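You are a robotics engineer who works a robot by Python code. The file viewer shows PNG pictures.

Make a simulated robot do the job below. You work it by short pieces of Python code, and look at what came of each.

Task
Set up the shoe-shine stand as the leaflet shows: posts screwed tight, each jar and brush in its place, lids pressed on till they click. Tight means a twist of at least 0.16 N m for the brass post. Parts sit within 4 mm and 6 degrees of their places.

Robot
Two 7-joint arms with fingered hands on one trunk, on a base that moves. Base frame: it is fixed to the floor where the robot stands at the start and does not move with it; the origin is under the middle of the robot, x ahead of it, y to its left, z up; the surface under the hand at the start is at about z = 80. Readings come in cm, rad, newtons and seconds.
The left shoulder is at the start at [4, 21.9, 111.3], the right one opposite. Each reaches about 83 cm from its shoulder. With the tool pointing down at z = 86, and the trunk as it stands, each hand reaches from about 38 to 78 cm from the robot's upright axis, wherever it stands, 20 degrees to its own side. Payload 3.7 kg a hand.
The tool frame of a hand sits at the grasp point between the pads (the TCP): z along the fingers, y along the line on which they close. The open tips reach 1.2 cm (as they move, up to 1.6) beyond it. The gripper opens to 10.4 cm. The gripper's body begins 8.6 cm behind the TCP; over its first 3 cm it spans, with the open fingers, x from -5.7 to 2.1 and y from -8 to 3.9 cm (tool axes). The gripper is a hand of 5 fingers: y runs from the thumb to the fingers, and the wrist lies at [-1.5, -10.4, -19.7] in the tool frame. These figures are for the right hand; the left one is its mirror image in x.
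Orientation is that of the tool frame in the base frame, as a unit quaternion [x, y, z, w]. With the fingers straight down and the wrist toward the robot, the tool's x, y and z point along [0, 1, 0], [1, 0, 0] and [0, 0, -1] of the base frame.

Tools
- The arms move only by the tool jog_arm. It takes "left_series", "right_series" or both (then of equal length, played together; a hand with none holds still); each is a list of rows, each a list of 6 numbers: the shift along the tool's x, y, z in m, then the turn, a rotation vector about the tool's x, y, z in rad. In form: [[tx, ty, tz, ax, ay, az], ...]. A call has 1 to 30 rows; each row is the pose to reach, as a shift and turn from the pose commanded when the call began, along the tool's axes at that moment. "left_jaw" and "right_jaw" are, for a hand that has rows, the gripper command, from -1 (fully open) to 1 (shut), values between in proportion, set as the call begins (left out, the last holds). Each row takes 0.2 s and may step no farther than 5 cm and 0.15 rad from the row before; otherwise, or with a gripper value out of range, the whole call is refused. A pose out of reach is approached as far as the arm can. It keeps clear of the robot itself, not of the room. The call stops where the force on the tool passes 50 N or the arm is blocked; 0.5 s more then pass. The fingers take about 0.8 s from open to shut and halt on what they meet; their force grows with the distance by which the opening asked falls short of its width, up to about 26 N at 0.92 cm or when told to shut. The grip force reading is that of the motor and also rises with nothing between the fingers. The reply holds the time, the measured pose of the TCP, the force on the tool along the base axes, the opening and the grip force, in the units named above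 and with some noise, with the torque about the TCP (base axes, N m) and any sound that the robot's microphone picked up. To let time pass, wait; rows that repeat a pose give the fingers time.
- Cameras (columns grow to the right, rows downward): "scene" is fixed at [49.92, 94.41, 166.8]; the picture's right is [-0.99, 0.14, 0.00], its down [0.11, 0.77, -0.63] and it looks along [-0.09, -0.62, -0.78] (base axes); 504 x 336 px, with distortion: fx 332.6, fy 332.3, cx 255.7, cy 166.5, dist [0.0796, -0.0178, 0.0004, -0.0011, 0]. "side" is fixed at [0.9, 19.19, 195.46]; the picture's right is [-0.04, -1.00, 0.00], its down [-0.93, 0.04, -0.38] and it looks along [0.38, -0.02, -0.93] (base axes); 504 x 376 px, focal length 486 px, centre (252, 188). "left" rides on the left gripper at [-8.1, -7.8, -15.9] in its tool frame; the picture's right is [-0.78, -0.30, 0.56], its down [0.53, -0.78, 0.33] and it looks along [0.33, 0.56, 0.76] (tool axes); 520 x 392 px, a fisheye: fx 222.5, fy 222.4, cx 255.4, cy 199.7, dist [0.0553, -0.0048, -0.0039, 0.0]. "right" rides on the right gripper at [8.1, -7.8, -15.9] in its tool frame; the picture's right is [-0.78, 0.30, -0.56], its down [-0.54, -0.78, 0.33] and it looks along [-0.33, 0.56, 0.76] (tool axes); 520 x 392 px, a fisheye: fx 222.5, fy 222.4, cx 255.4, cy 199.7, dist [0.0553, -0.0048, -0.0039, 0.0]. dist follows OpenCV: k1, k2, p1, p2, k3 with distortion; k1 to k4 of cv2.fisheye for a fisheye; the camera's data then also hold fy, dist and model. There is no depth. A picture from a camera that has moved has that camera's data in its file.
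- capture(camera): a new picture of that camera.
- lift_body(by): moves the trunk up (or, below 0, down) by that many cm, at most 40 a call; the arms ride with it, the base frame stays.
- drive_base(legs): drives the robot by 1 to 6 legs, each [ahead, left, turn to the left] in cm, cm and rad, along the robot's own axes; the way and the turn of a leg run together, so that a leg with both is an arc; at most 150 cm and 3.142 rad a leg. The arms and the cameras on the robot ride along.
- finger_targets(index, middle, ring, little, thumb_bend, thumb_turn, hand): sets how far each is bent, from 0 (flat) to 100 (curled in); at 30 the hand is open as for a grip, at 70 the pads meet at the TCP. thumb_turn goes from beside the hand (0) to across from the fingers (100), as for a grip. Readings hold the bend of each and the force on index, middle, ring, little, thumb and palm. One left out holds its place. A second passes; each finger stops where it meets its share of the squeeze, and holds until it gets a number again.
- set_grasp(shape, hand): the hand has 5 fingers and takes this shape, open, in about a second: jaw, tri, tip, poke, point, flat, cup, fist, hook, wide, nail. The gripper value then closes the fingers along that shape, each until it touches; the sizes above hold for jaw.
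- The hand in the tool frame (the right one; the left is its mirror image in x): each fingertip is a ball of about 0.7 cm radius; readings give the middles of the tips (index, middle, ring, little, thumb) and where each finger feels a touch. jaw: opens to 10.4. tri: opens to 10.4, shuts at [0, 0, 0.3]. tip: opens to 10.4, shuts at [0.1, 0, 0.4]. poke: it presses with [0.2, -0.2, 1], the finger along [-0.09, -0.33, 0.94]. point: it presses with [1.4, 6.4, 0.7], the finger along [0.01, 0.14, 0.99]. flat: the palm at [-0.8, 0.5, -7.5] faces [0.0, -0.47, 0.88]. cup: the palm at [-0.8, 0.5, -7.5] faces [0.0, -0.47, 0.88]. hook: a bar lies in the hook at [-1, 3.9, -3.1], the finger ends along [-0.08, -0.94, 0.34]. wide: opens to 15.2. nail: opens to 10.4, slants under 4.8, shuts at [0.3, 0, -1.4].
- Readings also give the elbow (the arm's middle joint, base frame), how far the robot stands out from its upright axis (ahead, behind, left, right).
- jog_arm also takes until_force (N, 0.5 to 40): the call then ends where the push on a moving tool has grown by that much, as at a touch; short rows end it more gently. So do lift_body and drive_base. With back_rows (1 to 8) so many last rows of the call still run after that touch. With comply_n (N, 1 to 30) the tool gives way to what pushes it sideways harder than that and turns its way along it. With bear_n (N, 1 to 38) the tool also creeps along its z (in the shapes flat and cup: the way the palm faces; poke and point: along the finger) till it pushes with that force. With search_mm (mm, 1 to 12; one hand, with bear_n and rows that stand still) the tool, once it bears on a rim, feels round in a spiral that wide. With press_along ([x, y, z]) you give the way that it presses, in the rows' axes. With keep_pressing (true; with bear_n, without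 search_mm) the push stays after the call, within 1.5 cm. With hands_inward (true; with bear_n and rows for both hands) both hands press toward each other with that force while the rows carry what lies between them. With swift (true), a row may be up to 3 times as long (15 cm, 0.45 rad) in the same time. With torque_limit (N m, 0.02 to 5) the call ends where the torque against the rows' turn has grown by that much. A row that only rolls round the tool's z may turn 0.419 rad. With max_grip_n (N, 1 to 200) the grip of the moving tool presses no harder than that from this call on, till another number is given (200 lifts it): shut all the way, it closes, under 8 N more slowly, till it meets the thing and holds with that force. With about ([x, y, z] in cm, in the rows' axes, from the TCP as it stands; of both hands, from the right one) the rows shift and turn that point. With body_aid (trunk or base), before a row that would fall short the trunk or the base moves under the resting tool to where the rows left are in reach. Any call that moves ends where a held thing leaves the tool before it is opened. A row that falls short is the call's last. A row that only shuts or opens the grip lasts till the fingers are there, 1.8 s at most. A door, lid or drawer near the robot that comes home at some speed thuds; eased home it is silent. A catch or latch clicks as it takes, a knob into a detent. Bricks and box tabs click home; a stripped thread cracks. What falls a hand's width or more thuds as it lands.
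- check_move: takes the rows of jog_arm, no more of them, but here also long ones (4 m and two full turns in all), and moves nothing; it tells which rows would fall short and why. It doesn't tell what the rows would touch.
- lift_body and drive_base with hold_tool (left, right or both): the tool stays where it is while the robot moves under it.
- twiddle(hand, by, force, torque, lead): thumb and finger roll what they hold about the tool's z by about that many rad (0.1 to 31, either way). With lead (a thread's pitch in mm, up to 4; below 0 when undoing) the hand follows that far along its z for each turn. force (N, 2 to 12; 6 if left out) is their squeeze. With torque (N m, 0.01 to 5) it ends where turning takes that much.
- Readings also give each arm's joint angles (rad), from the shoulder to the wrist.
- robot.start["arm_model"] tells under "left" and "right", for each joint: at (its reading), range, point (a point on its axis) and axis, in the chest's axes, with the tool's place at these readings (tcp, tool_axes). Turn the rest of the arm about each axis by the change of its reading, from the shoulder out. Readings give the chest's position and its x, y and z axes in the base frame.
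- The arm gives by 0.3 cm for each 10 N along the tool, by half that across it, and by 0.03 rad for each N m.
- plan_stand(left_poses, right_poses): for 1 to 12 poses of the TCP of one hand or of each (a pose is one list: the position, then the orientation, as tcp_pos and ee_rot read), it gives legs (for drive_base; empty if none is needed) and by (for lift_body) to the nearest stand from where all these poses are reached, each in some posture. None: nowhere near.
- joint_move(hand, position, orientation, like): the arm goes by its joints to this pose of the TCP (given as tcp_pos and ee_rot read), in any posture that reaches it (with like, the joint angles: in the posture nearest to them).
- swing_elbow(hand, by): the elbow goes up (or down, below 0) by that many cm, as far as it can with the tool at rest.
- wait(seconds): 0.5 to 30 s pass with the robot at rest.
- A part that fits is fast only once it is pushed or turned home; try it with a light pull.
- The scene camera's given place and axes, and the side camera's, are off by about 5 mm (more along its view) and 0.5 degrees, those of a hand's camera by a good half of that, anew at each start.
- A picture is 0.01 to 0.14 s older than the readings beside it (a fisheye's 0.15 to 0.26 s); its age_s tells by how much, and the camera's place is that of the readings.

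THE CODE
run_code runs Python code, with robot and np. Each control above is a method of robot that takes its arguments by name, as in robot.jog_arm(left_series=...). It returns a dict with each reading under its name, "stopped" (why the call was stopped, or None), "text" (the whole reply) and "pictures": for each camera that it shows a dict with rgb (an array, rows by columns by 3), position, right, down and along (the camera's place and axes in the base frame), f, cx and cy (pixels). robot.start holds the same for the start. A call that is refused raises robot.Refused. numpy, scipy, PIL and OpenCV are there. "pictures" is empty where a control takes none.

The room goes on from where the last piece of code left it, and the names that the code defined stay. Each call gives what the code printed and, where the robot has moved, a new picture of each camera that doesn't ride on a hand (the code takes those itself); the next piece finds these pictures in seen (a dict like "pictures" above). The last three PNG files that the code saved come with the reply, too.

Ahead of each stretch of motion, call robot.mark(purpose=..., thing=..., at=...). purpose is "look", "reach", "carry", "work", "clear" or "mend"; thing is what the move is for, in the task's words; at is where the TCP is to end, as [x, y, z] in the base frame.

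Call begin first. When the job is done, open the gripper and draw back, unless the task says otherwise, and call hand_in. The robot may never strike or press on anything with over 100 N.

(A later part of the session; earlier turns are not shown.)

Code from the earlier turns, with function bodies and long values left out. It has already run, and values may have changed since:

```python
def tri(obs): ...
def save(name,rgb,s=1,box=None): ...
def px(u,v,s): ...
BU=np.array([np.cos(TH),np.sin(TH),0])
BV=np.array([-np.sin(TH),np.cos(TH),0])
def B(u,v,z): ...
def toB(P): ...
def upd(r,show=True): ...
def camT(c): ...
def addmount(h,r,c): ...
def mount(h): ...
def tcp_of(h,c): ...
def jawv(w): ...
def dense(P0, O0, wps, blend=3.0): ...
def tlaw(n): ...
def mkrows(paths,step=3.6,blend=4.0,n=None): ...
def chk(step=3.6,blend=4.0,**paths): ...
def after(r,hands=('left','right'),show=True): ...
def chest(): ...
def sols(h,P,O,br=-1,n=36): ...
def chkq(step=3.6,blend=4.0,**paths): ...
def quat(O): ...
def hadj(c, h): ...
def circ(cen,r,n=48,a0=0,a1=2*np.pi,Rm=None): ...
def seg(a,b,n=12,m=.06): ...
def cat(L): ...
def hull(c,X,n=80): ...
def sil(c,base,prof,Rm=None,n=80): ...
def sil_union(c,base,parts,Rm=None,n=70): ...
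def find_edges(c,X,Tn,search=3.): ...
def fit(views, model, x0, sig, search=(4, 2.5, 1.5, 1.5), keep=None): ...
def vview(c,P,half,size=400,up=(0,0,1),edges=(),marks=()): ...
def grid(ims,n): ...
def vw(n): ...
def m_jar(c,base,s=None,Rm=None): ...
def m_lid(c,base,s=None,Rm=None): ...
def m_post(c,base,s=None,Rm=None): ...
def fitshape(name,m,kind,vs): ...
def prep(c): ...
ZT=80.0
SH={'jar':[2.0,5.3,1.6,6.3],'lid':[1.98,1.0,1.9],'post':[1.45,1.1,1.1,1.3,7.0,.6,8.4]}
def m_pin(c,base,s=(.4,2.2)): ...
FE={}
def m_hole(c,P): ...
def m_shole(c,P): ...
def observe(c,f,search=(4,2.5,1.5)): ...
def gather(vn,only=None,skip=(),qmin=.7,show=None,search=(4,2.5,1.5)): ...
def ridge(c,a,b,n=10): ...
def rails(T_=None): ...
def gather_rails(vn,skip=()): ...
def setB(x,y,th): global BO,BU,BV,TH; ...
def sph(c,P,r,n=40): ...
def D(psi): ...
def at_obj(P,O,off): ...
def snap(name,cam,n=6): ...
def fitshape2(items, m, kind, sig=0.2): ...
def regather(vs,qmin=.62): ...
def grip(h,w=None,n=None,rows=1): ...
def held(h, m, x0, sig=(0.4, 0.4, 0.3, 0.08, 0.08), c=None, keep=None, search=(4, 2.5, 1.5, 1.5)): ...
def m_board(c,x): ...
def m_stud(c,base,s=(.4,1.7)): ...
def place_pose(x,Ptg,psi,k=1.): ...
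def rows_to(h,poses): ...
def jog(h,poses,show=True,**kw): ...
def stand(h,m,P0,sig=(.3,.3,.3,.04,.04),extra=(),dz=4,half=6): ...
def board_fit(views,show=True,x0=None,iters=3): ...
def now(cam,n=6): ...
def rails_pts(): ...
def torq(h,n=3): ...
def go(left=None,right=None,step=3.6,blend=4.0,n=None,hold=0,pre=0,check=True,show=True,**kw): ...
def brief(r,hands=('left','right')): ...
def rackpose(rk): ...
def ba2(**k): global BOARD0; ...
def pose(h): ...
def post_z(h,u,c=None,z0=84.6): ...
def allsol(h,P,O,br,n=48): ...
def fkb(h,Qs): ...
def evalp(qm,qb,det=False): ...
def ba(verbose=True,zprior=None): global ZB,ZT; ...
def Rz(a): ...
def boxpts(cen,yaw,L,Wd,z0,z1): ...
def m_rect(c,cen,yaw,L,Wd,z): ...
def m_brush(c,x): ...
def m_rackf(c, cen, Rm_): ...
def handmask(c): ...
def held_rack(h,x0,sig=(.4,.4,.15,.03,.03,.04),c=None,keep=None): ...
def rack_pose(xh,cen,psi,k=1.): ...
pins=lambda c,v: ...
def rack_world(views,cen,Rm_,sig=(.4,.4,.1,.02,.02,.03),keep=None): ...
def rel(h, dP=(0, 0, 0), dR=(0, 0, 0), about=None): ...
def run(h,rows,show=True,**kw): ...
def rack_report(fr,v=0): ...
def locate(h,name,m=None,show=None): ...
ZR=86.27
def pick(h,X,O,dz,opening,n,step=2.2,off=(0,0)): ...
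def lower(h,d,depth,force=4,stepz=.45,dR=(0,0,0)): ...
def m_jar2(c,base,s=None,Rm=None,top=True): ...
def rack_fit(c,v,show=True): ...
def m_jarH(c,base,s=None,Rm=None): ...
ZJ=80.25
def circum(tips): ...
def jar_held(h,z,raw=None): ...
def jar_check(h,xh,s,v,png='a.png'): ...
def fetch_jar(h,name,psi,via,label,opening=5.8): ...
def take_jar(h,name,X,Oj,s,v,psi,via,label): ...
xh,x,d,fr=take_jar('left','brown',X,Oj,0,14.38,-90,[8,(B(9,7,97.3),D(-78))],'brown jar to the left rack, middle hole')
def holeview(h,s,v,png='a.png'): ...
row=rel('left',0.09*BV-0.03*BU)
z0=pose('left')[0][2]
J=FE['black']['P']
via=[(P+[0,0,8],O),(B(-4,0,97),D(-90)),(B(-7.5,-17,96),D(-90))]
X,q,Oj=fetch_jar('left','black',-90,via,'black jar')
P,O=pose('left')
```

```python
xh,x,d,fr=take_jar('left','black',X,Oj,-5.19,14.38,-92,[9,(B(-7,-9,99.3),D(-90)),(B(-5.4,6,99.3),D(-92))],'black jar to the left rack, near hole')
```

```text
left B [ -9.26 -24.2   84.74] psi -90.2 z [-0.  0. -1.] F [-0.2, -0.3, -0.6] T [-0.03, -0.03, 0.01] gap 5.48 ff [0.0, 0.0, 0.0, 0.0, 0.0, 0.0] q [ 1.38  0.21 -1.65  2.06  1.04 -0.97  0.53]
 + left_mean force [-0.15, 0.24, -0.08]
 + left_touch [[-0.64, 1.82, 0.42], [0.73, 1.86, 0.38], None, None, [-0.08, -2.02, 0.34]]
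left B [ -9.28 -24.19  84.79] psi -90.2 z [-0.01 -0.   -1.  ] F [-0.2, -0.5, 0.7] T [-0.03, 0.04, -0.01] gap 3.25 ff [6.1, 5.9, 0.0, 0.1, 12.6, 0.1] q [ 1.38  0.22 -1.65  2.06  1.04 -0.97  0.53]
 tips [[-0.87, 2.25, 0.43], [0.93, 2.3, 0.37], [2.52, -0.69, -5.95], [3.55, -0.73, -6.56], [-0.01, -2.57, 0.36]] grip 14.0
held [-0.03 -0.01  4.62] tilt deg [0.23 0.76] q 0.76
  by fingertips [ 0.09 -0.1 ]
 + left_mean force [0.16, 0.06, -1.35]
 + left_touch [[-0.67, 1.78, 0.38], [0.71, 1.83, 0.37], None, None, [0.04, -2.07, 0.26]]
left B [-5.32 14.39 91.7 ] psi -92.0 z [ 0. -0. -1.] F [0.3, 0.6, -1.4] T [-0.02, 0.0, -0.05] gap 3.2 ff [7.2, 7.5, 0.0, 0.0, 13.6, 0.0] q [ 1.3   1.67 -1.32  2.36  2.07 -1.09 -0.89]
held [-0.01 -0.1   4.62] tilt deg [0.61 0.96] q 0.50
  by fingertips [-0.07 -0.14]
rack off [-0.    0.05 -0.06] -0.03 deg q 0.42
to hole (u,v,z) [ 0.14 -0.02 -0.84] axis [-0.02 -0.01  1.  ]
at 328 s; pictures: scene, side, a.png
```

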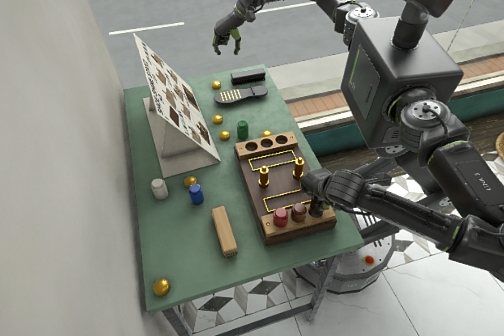

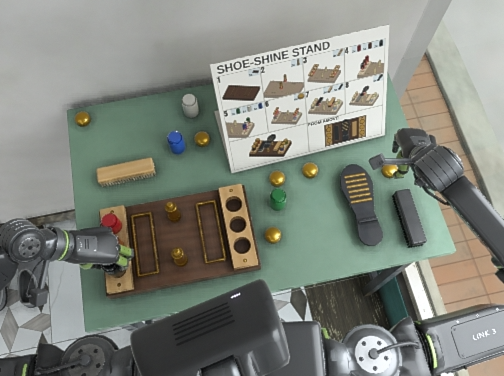

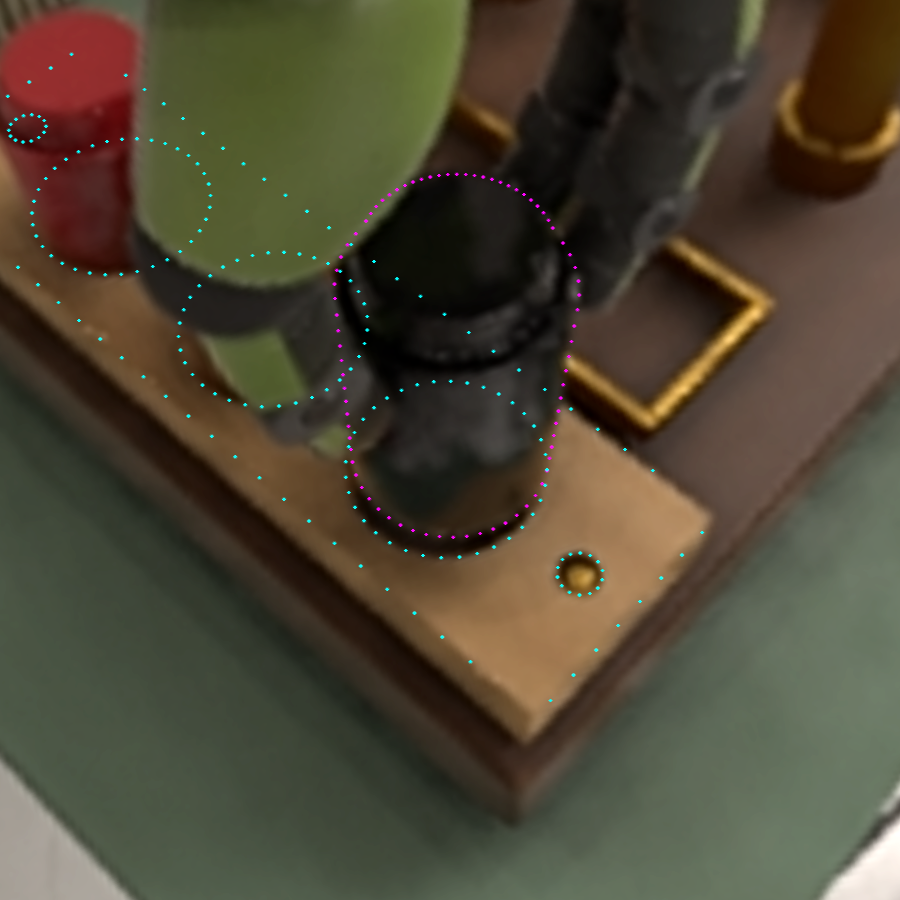

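```python
def sink(h,d,first=.55,n=16,force=4.5):
    row=rel(h,np.r_[d[:2],-first]);z0=pose(h)[0][2]
    r=run(h,[rel(h,np.r_[d[:2],-first*.5])]+[row]*(n-1),bear_n=force);print(' went down %.2f'%(z0-pose(h)[0][2]));return r
robot.mark(purpose='carry',thing='black jar into the near hole',at=(pose('left')[0]-[0,0,2.85]).tolist())
r=sink('left',0.09*BU+0.04*BV);print(pose('left')[0][2]-xh[2])
holeview('left',-5.19,14.38)
```

```text
+ left_mean force [0.17, 0.04, -1.05]
 + left_touch [[-0.68, 1.83, 0.38], [0.67, 1.79, 0.37], None, None, [-0.14, -2.12, 0.3]]
left B [-5.18 14.3  88.8 ] psi -92.0 z [ 0. -0. -1.] F [-0.6, -0.1, 2.1] T [-0.02, 0.01, -0.01] gap 3.2 ff [7.7, 6.5, 0.0, 0.0, 13.4, 0.1] q [ 1.24  1.66 -1.38  2.35  2.   -1.01 -0.94]
 went down 2.91
84.16295398013229
at 331 s; pictures: scene, side, a.png
```

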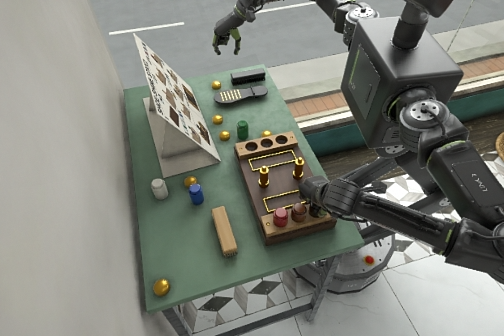

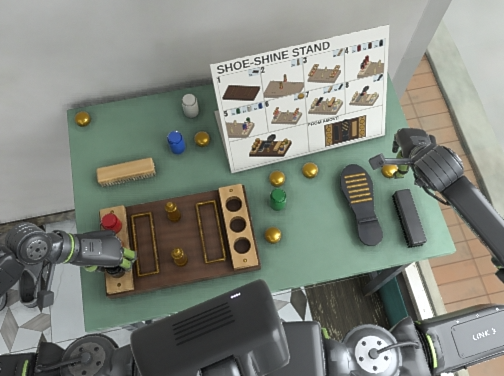

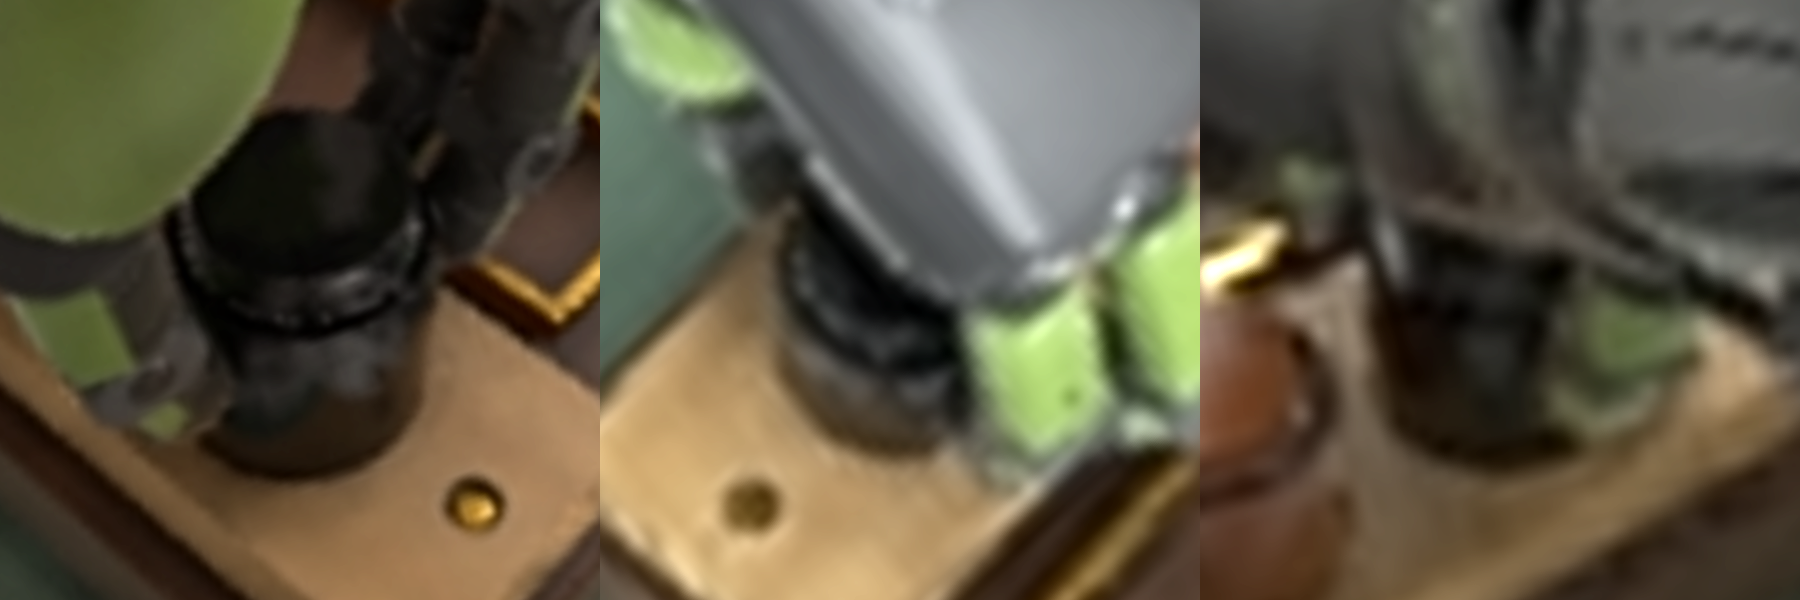

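```python
P,O=pose('left');Jw=FE['white']['P'];Ow=D(-33);Jg=FE['green']['P'];Og=D(12)
pl=[(P+[0,0,8],O),(B(12,8,98),D(-60)),(B(31,-3,95),Ow),(Jw+[0,0,10.5],Ow)]
pr=[(B(4,-34,96),D(5)),(Jg+[0,0,10.5],Og)]
print(chkq(left=pl+[(Jw+[0,0,4.5],Ow)]));print(chkq(right=pr+[(Jg+[0,0,4.5],Og),(Jg+[0,0,12],Og),(B(5.2,-14.4,93),D(30)),(B(5.2,-14.4,88.7),D(30))]))
robot.mark(purpose='reach',thing='green jar (right hand) and white jar (left hand)',at=(Jg+[0,0,4.5]).tolist())
r=robot.set_grasp(shape='tri',hand='right');upd(r,False)
r=go(left=pl,right=pr,pre=1,blend=3.2,hold=1,left_jaw=jawv(5.8),right_jaw=jawv(5.8))
Xg,q=locate('right','green',show='a.png');Xw,q=locate('left','white',show='b.png')
```

```text
every row is in reach
every row is in reach
left B [36.04 -8.22 91.  ] psi -32.9 z [ 0.  0. -1.] F [-0.1, 0.1, -0.3] T [0.05, 0.03, 0.02] gap 5.84 ff [0.1, 0.0, 0.1, 0.0, 0.1, 0.0] q [ 1.46  0.26 -1.32  0.78  1.28 -1.    0.1 ]
right B [  5.4  -25.43  90.98] psi 11.8 z [-0. -0. -1.] F [-0.6, -0.9, -0.2] T [-0.01, -0.01, 0.02] gap 5.72 ff [0.0, 0.0, 0.0, 0.1, 0.0, 0.1] q [ 1.36  0.85 -1.37  2.24 -2.2   1.34 -2.11]
green off [-0.03  0.08  0.  ] q 0.84 in tool [ 0.18 -0.07 10.43]
white off [-0.14 -0.01  0.  ] q 0.88 in tool [-0.03 -0.05 10.54]
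at 338 s; pictures: scene, side, a.png, b.png
```

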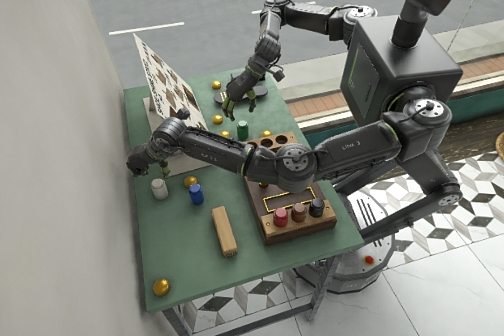

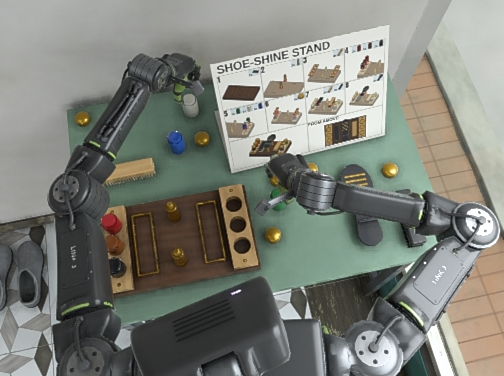

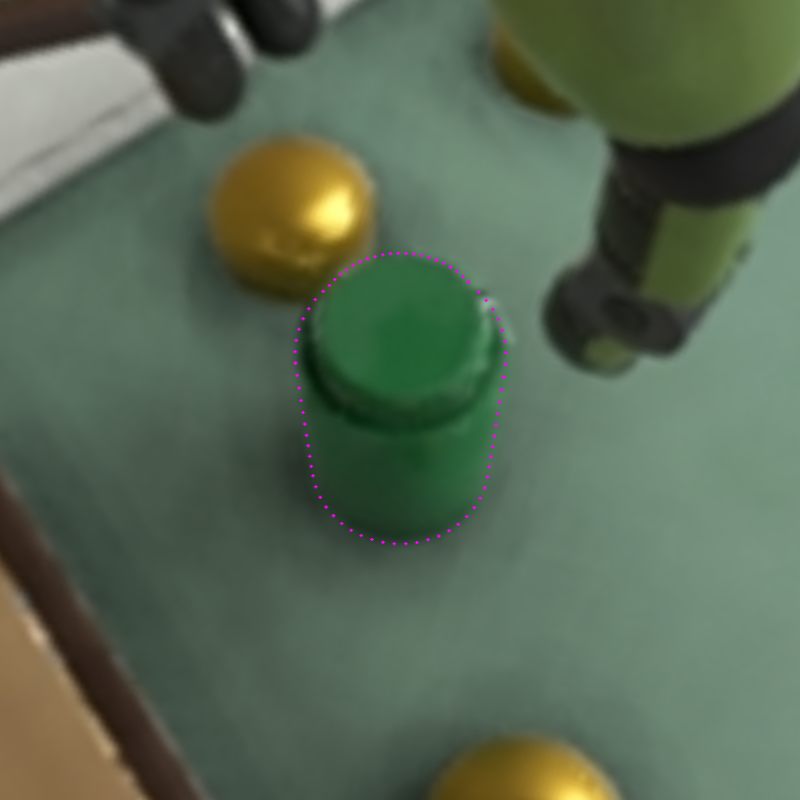

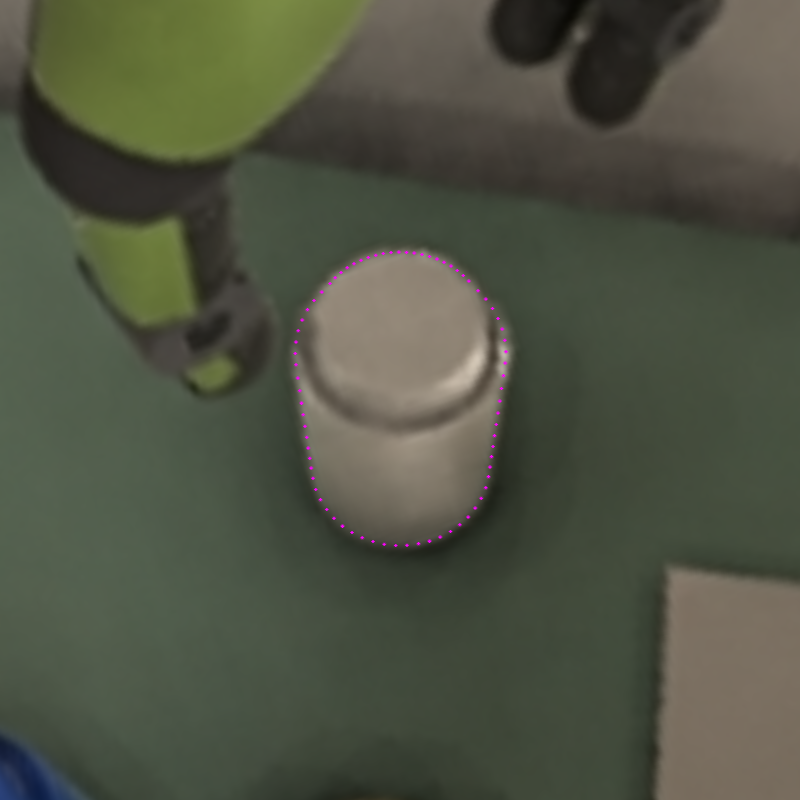

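```python
gl=np.r_[Xw[:2],ZT+4.55]-Ow@[-.08,-.05,0];gr=np.r_[Xg[:2],ZT+4.55]-Og@[.08,-.05,0]
r=go(left=[(gl,Ow)],right=[(gr,Og)],step=2.2)
r=robot.jog_arm(left_series=[[0]*6],right_series=[[0]*6],left_jaw=1,right_jaw=1,max_grip_n=14);after(r)
xw,_,_,_=jar_held('left',pose('left')[0][2]-ZJ);xg,_,_,_=jar_held('right',pose('right')[0][2]-ZJ)
FE['white']['gone']=FE['green']['gone']=True
hov,Oh=place_pose(xg,B(5.19,-14.38,ZR+.8),30,0);P,O=pose('right')
robot.mark(purpose='carry',thing='green jar to the right rack, far hole',at=hov.tolist())
r=go(right=[(P+[0,0,8.5],O),(hov+[0,0,2.2],Oh),(hov,Oh)],step=3,blend=2.5,hold=2)
x,d,fr=jar_check('right',xg,5.19,-14.38)
```

```text
left B [36.04 -8.15 85.17] psi -32.9 z [-0. -0. -1.] F [0.6, -0.3, 0.0] T [0.01, -0.01, -0.03] gap 5.84 ff [0.0, 0.0, 0.0, 0.0, 0.1, 0.0] q [ 1.39  0.25 -1.38  0.74  1.3  -0.89  0.07]
right B [  5.4  -25.3   85.05] psi 12.4 z [ 0.  0. -1.] F [0.0, 0.0, 0.1] T [0.02, -0.01, 0.02] gap 5.72 ff [0.0, 0.1, 0.0, 0.0, 0.0, 0.0] q [ 1.24  0.86 -1.46  2.21 -2.39  1.23 -2.07]
 + left_mean force [0.02, 0.09, 0.03]
 + left_touch [[-0.67, 1.78, 0.42], [0.73, 1.8, 0.44], None, None, [0.01, -1.97, 0.31]]
 + right_mean force [0.1, 0.03, 0.15]
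 + right_touch [[0.67, 1.59, 0.45], [-0.68, 1.85, 0.37], None, None, [0.05, -2.14, 0.33]]
left B [36.05 -8.12 85.16] psi -32.9 z [-0. -0. -1.] F [0.3, -0.7, -0.2] T [0.0, -0.01, -0.01] gap 3.29 ff [6.6, 6.3, 0.1, 0.0, 13.3, 0.0] q [ 1.39  0.25 -1.38  0.74  1.3  -0.89  0.07]
right B [  5.33 -25.24  84.92] psi 12.4 z [ 0.  0. -1.] F [-0.3, 0.6, -0.1] T [0.01, -0.02, 0.01] gap 3.36 ff [4.4, 5.2, 0.0, 0.1, 9.3, 0.1] q [ 1.24  0.86 -1.46  2.21 -2.39  1.23 -2.07]
held [-0.04 -0.05  4.87] tilt deg [0.45 0.44] q 0.86
  by fingertips [-0.01 -0.12]
held [-0.19 -0.04  4.73] tilt deg [ 0.01 -0.38] q 0.72
  by fingertips [-0.01 -0.11]
 + right_mean force [-0.04, 0.5, -1.34]
 + right_touch [[0.78, 1.7, 0.45], [-0.7, 1.87, 0.47], None, None, [-0.22, -2.06, 0.29]]
right B [  5.22 -14.06  91.61] psi 29.6 z [-0. -0. -1.] F [0.3, 0.8, -0.2] T [0.01, -0.03, -0.02] gap 3.24 ff [5.7, 6.4, 0.0, 0.0, 12.0, 0.1] q [ 1.41  0.55 -1.4   2.14 -2.15  1.31 -2.22]
held [-0.2  -0.14  4.73] tilt deg [ 0.46 -0.62] q 0.78
  by fingertips [ 0.05 -0.12]
rack off [-0.01  0.01 -0.11] 0.15 deg q 0.66
to hole (u,v,z) [ 0.08 -0.02 -0.88] axis [0.   0.02 1.  ]
at 344 s; pictures: scene, side, a.png
```

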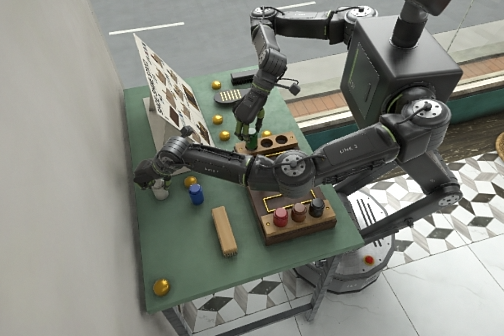

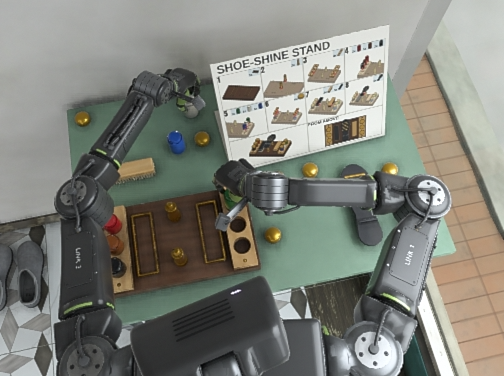

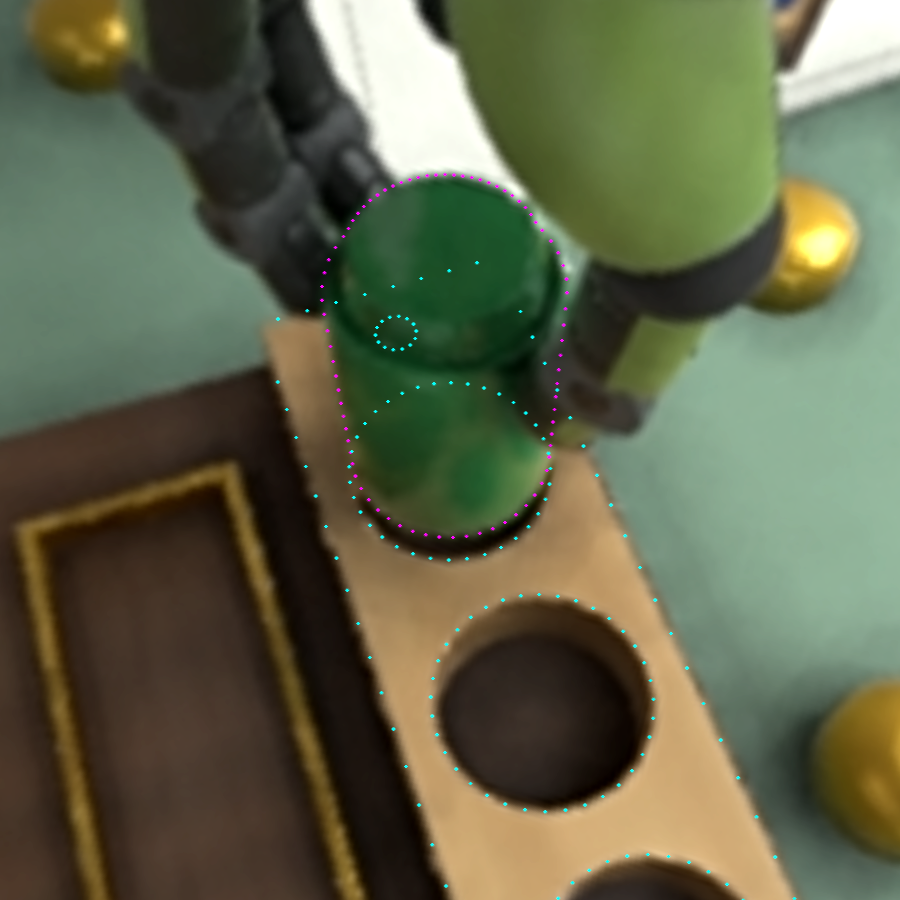

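```python
robot.mark(purpose='carry',thing='green jar into the far hole',at=(pose('right')[0]-[0,0,2.85]).tolist())
r=sink('right',0.03*BU);print(pose('right')[0][2]-xg[2])
holeview('right',5.19,-14.38)
```

```text
+ right_mean force [-0.04, 0.0, -0.07]
 + right_touch [[0.73, 1.71, 0.46], [-0.71, 1.78, 0.33], None, None, [-0.04, -2.06, 0.3]]
right B [  5.24 -14.18  88.89] psi 29.6 z [ 0. -0. -1.] F [0.9, -2.0, 4.2] T [0.04, -0.01, -0.02] gap 3.24 ff [5.8, 6.9, 0.0, 0.0, 12.9, 0.0] q [ 1.35  0.56 -1.44  2.13 -2.24  1.27 -2.21]
 went down 2.78
84.17696936731228
at 347 s; pictures: scene, side, a.png
```

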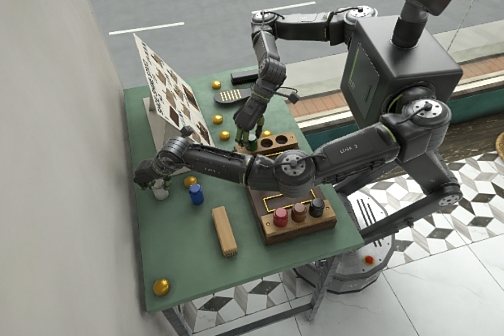

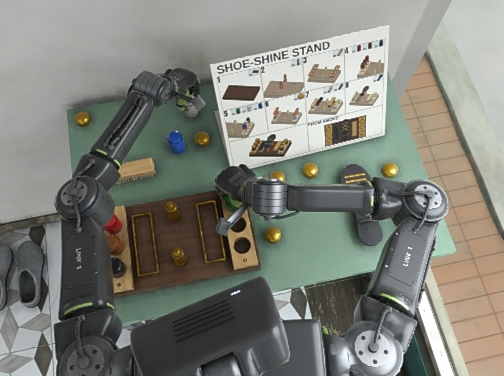

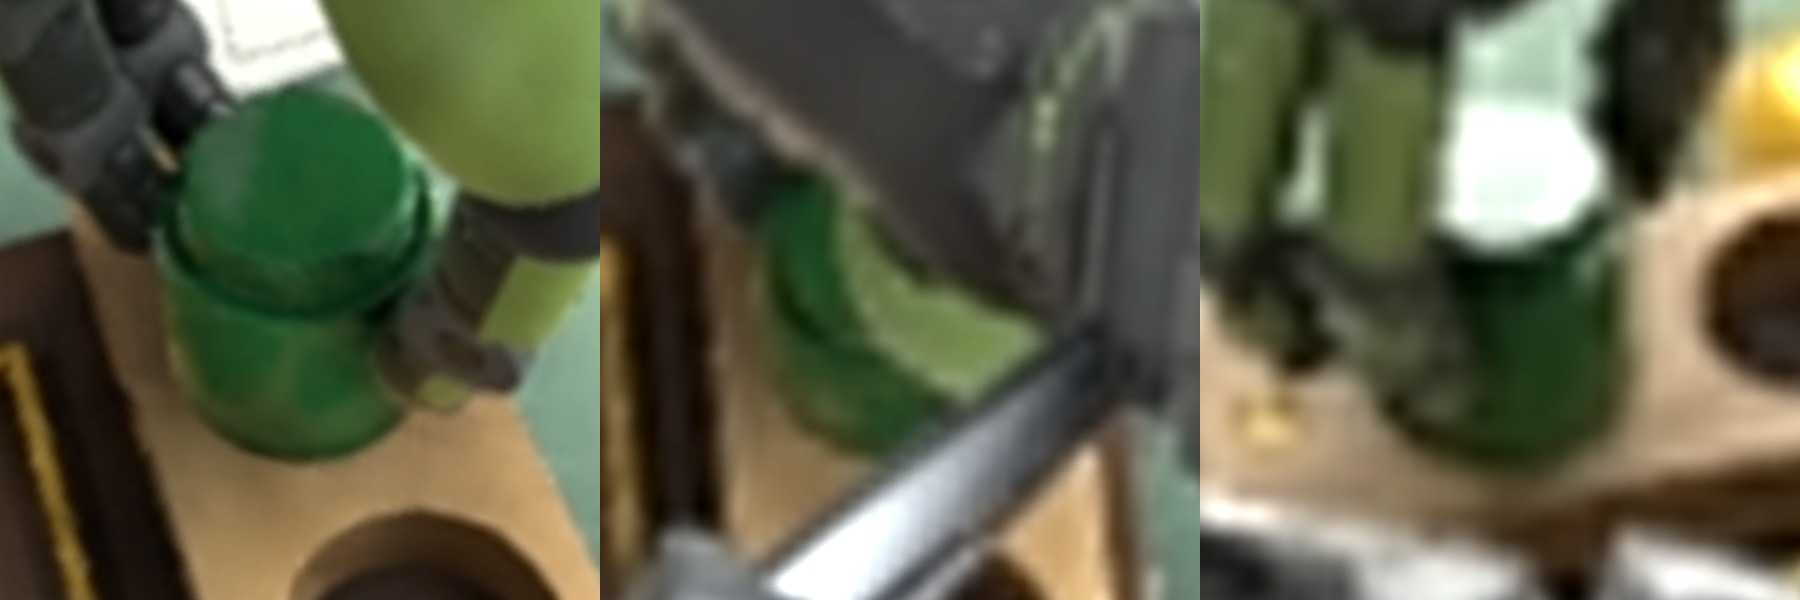

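```python
def m_lid2(c,base,s=None,Rm=None):
    r,h1,h2,p=SH['lid2'] if s is None else s
    a=np.linspace(0,np.pi/2-.05,9)
    return sil(c,base,[(r-.05,0),(r,.05)]+[(r*np.cos(t)**p,h1+(h2-h1)*np.sin(t)**p) for t in a],Rm)
SH['lid2']=[1.95,1.2,2.1,1.0]
items=[('L10','lid2'),('L5','lid3'),('L5','lid4'),('L4','lid3'),('L11','lid5'),('R9','lid6'),('R9','lid4'),('L5','lid6')]
cs_=[dict(vw(v),idx=i) for i,(v,f) in enumerate(items)];k=4
mod=lambda c,x:m_lid2(c,np.r_[x[k+2*c['idx']:k+2*c['idx']+2],80.3],x[:k])
x0=np.r_[SH['lid2'],np.concatenate([FE[f]['P'][:2] for v,f in items])]
x,q=fit(cs_,mod,x0,[.2,.5,.4,.15]+[.2]*(2*len(items)),search=(3,2,1.5,1.5));print(x[:k],q,(x-x0)[k:]);SH['lid2']=list(x[:k])
save('a.png',grid([np.clip(vview(c,FE[f]['P']+[0,0,.8],3,450,edges=[mod(c,x)] if i>3 else [])*1.2,0,255) for i,(c,(v,f)) in enumerate(zip(cs_,items))],4))
print('leaflet corners',toB(tri([(vw('S9'),px(695,518,3)),(vw('L3'),px(1046,764,3)),(vw('L4'),px(842,642,2.5)),(vw('L5'),px(709,361,2.5))])[0]),toB(tri([(vw('R9'),px(600,476,2.5)),(vw('R4'),px(437,661,2.5)),(vw('S9'),px(386,134.5,1))])[0]))
```

```text
[1.87 1.01 2.25 0.97] 0.771875 [-0.2  -0.01 -0.11  0.05 -0.08  0.08  0.01  0.04 -0.06  0.08  0.05  0.04 -0.01 -0.01  0.18 -0.08]
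leaflet corners [ 15.62 -15.62  80.73] [ 18.33 -57.51  80.87]
at 347 s; pictures: a.png
```

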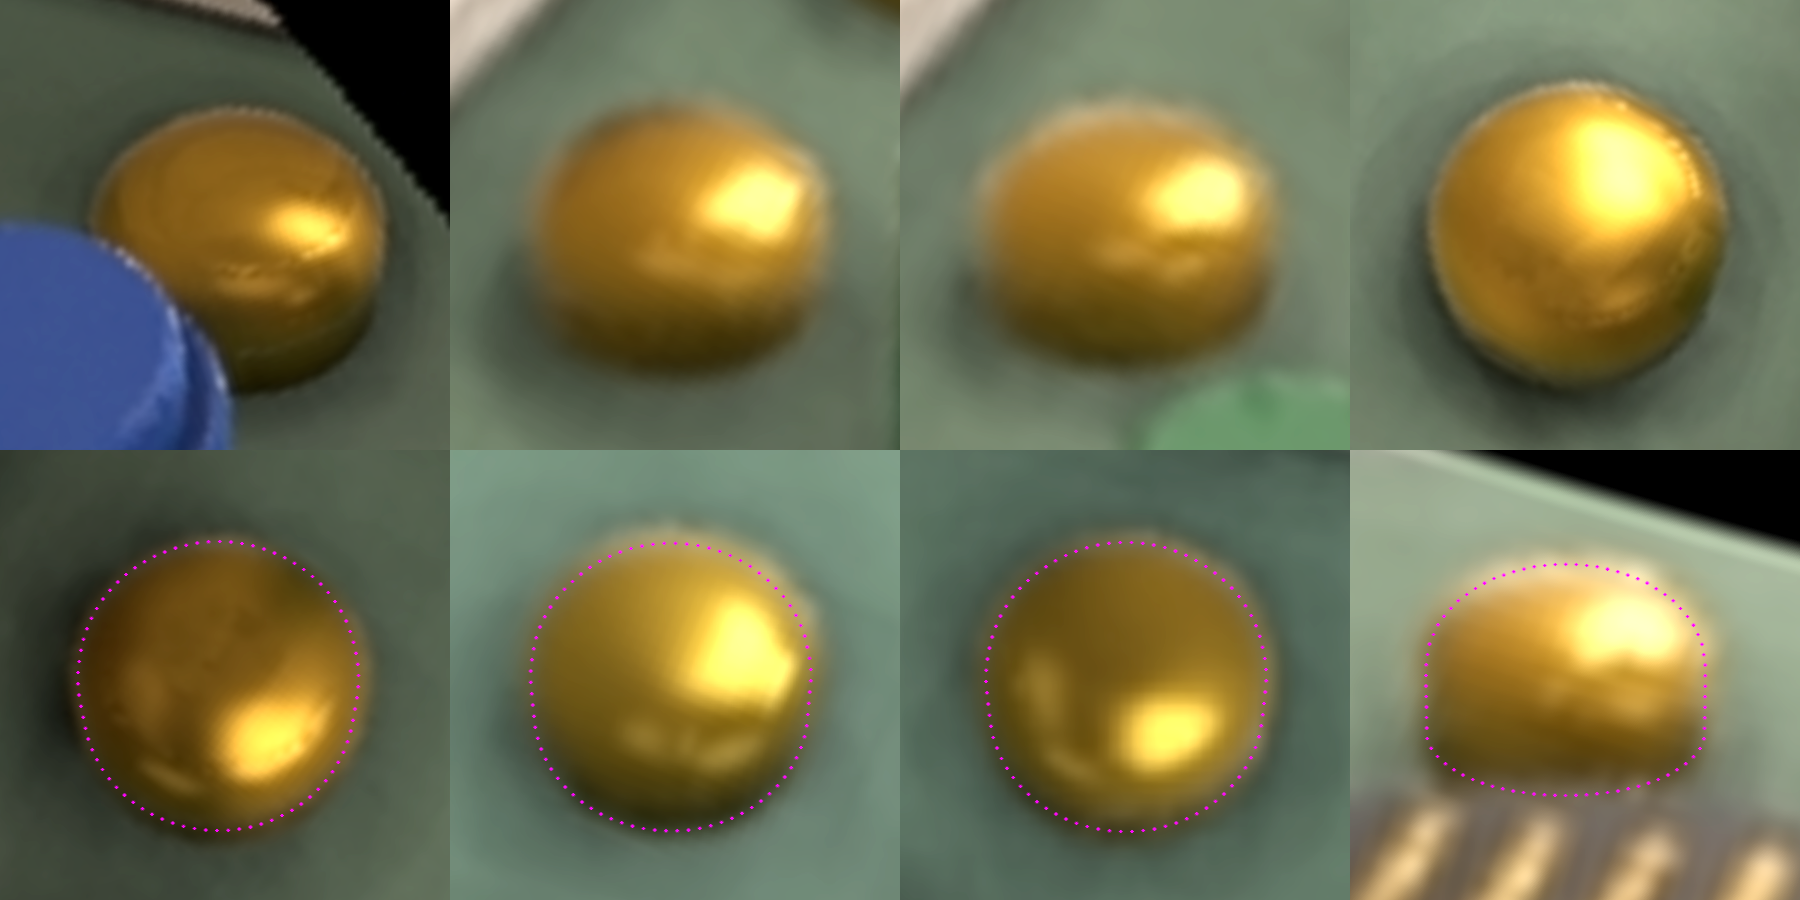

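```python
Pl,Ol=pose('left');Pr,Or=pose('right')
hov,Oh=place_pose(xw,B(0,-14.38,ZR+.8),-90,0)
L4p=FE['lid4']['P'];O4=D(0)
pl=[(Pl+[0,0,8],Ol),(B(24,-3,96),D(-55)),(B(9,-9,98.3),D(-85)),(hov+[0,0,5.5],Oh),(hov,Oh)]
pr=[(Pr+[0,0,6.5],Or),(B(7,-30,95),D(10)),(L4p+[0,0,9]-1.5*BU,O4)]
rows=mkrows({'left':pl},3.4,3);n=len(rows['left_series']);rr_=mkrows({'right':pr},4.2,3)['right_series'];print(n,len(rr_))
rows['right_series']=([[0]*6]+rr_+[rr_[-1]]*n)[:n]
for k in rows: rows[k]=rows[k]+[rows[k][-1]]*2
t=robot.check_move(**rows)['text'];print(t[:300])
if t.startswith('every'):
    robot.mark(purpose='carry',thing='white jar to the right rack, middle hole',at=hov.tolist())
    r=robot.jog_arm(**rows,right_jaw=jawv(5.6));after(r)
    x,d,fr=jar_check('left',xw,0,-14.38)
```

```text
19 10
every row is in reach
left fingertips at the last pose, as now bent (base frame): [[35.6, 18.4, 91.4], [37.4, 18.7, 91.4], [38.5, 21.6, 98.3], [39.7, 21.8, 98.9], [35.8, 23.2, 91.5]]
right fingertips at the last pose, as now bent (base frame): [[52.1, 2.7, 88.8], [52.5, 1.1, 88.8], [50.1, -1.0, 95.8
 + left_mean force [0.35, 0.04, -1.39]
 + left_touch [[-0.72, 1.72, 0.44], [0.69, 1.57, 0.38], None, None, [-0.06, -2.09, 0.28]]
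 + right_mean force [-0.15, -0.16, -0.02]
left B [ -0.12 -14.35  91.87] psi -90.1 z [ 0.  0. -1.] F [0.2, -0.1, -1.2] T [0.0, -0.04, -0.02] gap 3.12 ff [8.1, 7.0, 0.0, 0.0, 12.7, 0.1] q [ 1.36  0.58 -1.35  2.09  1.43 -1.1   0.06]
right B [ 10.7  -35.45  89.03] psi 0.4 z [-0.01 -0.01 -1.  ] F [-0.6, -0.5, -0.4] T [-0.01, -0.01, 0.0] gap 5.64 ff [0.0, 0.0, 0.0, 0.0, 0.0, 0.0] q [ 1.32  0.98 -1.36  2.01 -2.2   1.23 -2.22]
held [-0.13 -0.24  4.88] tilt deg [-0.47  1.02] q 0.81
  by fingertips [ 0.28 -0.24]
rack off [-0.17 -0.1  -0.05] 0.14 deg q 0.65
to hole (u,v,z) [ 0.12 -0.28 -0.7 ] axis [-0.02  0.    1.  ]
at 352 s; pictures: scene, side, a.png
```

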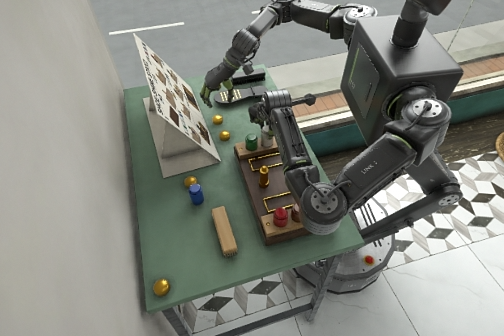

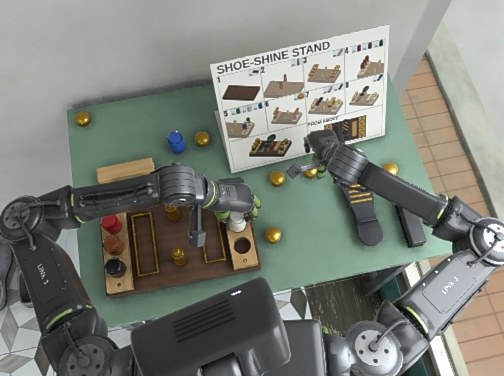

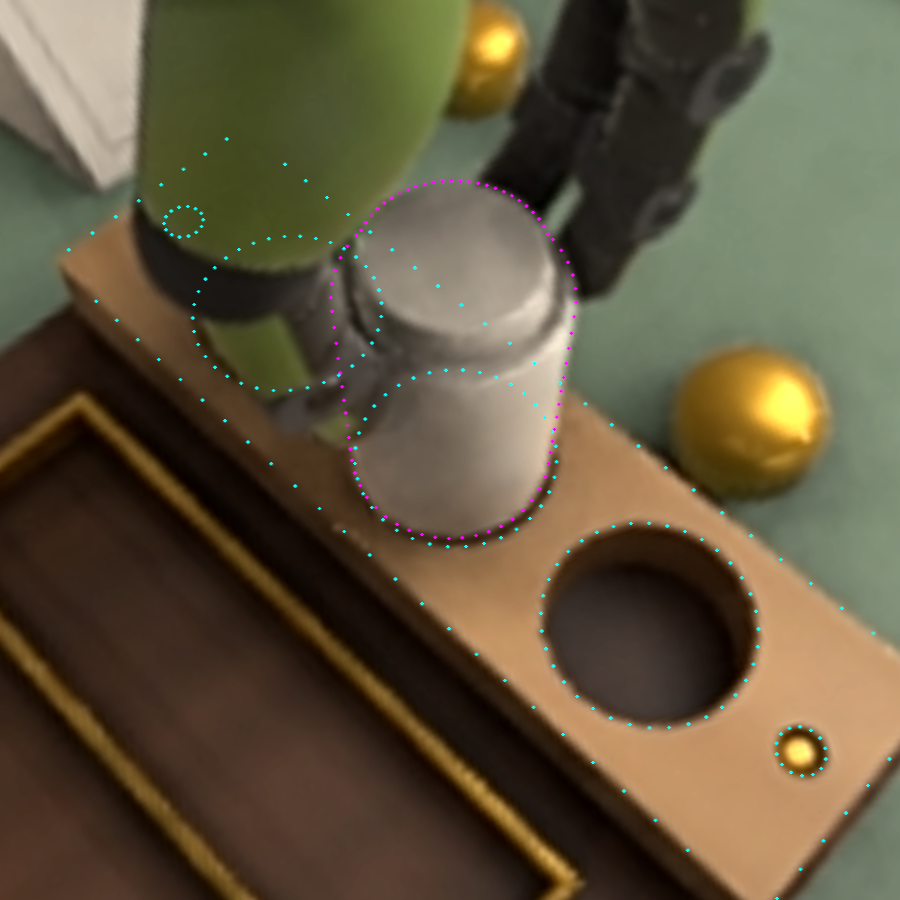

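```python
robot.mark(purpose='carry',thing='white jar into the middle hole',at=(pose('left')[0]-[0,0,2.75]).tolist())
r=sink('left',0.07*BU-0.23*BV,first=.4,n=17);print(pose('left')[0][2]-xw[2])
holeview('left',0,-14.38)
```

```text
+ left_mean force [-0.08, 0.34, 0.84]
 + left_touch [[-0.65, 1.71, 0.37], [0.86, 1.73, 0.45], None, None, [0.03, -2.11, 0.28]]
left B [ -0.04 -14.5   89.46] psi -90.1 z [ 0. -0. -1.] F [0.3, 1.6, 3.7] T [-0.01, 0.03, 0.01] gap 3.14 ff [7.4, 7.2, 0.0, 0.0, 14.3, 0.0] q [ 1.32  0.58 -1.38  2.08  1.37 -1.07  0.05]
 went down 2.42
84.5387227190978
at 356 s; pictures: scene, side, a.png
```

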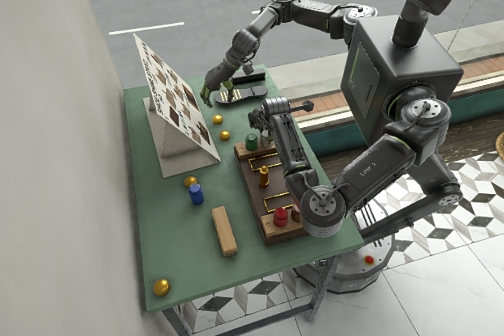

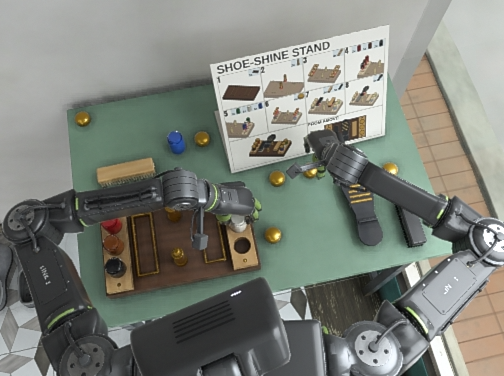

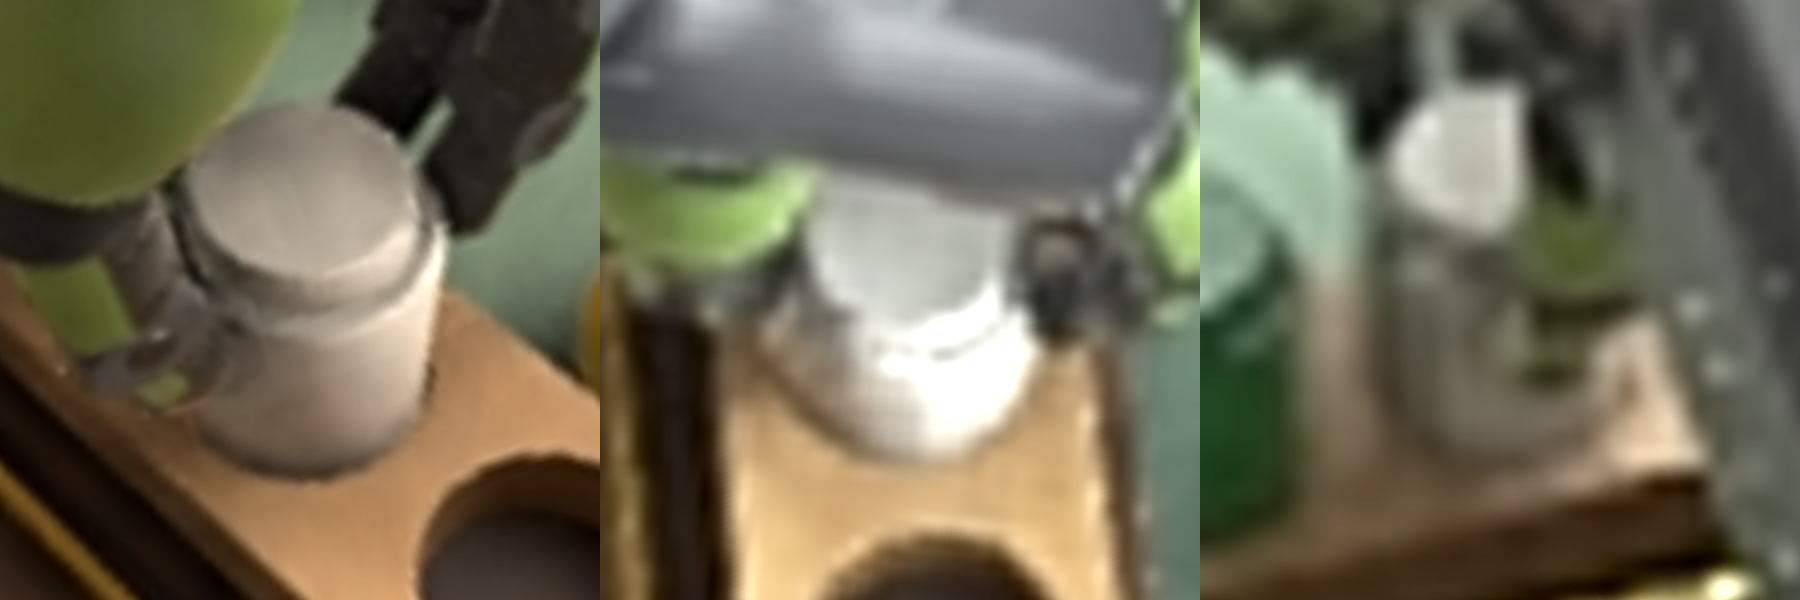

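```python
P,O=pose('left')
X,q,Oj=fetch_jar('left','blue',-55,[(P+[0,0,7.5],O),(B(12,-8,96.5),D(-75))],'blue jar')
def check_stand(png='a.png'):
    Sn,Cn=now('side',10),now('scene',10);board_fit([Sn,Cn]);return Sn,Cn
Sn,Cn=check_stand();ims=[]
for n,s,v in(('green',5.19,-14.38),('white',0,-14.38),('red',5.19,14.38),('brown',0,14.38),('black',-5.19,14.38)):
    mod=lambda c,x:m_jarH(c,B(s+x[0],v+x[1],x[2]))
    x_,q_=fit([Sn,Cn],mod,[0,0,84.2],[.06,.06,.5],(2,1.5,1.2),keep=lambda c,X:X[:,2]>87.5);print(n,x_,q_)
    ims+=[vview(c,B(s,v,88),4.5,300,edges=[mod(c,x_)]) for c in(Sn,Cn)]
save('a.png',grid(ims,4))
```

```text
left B [25.73 -2.95 90.8 ] psi -55.2 z [-0.  0. -1.] F [0.4, -0.8, -0.6] T [0.0, -0.01, -0.02] gap 5.86 ff [0.0, 0.1, 0.0, 0.1, 0.0, 0.0] q [ 1.38  0.65 -1.29  1.38  1.46 -1.06 -0.12]
blue off [-0.07 -0.07  0.  ] q 0.99 in tool [-0.07  0.01 10.38]
board [33.95 34.91] 8.91 deg n 88 med res 0.06
green [-0.03 -0.04 84.  ] 0.7468354430379747
white [ 0.03 -0.07 84.33] 0.8125
red [ 0.03 -0.04 84.09] 0.4264705882352941
brown [ 0.01 -0.02 84.42] 0.44155844155844154
black [ 0.03  0.02 83.66] 0.6986301369863014
at 361 s; pictures: scene, side, b.png, a.png
```

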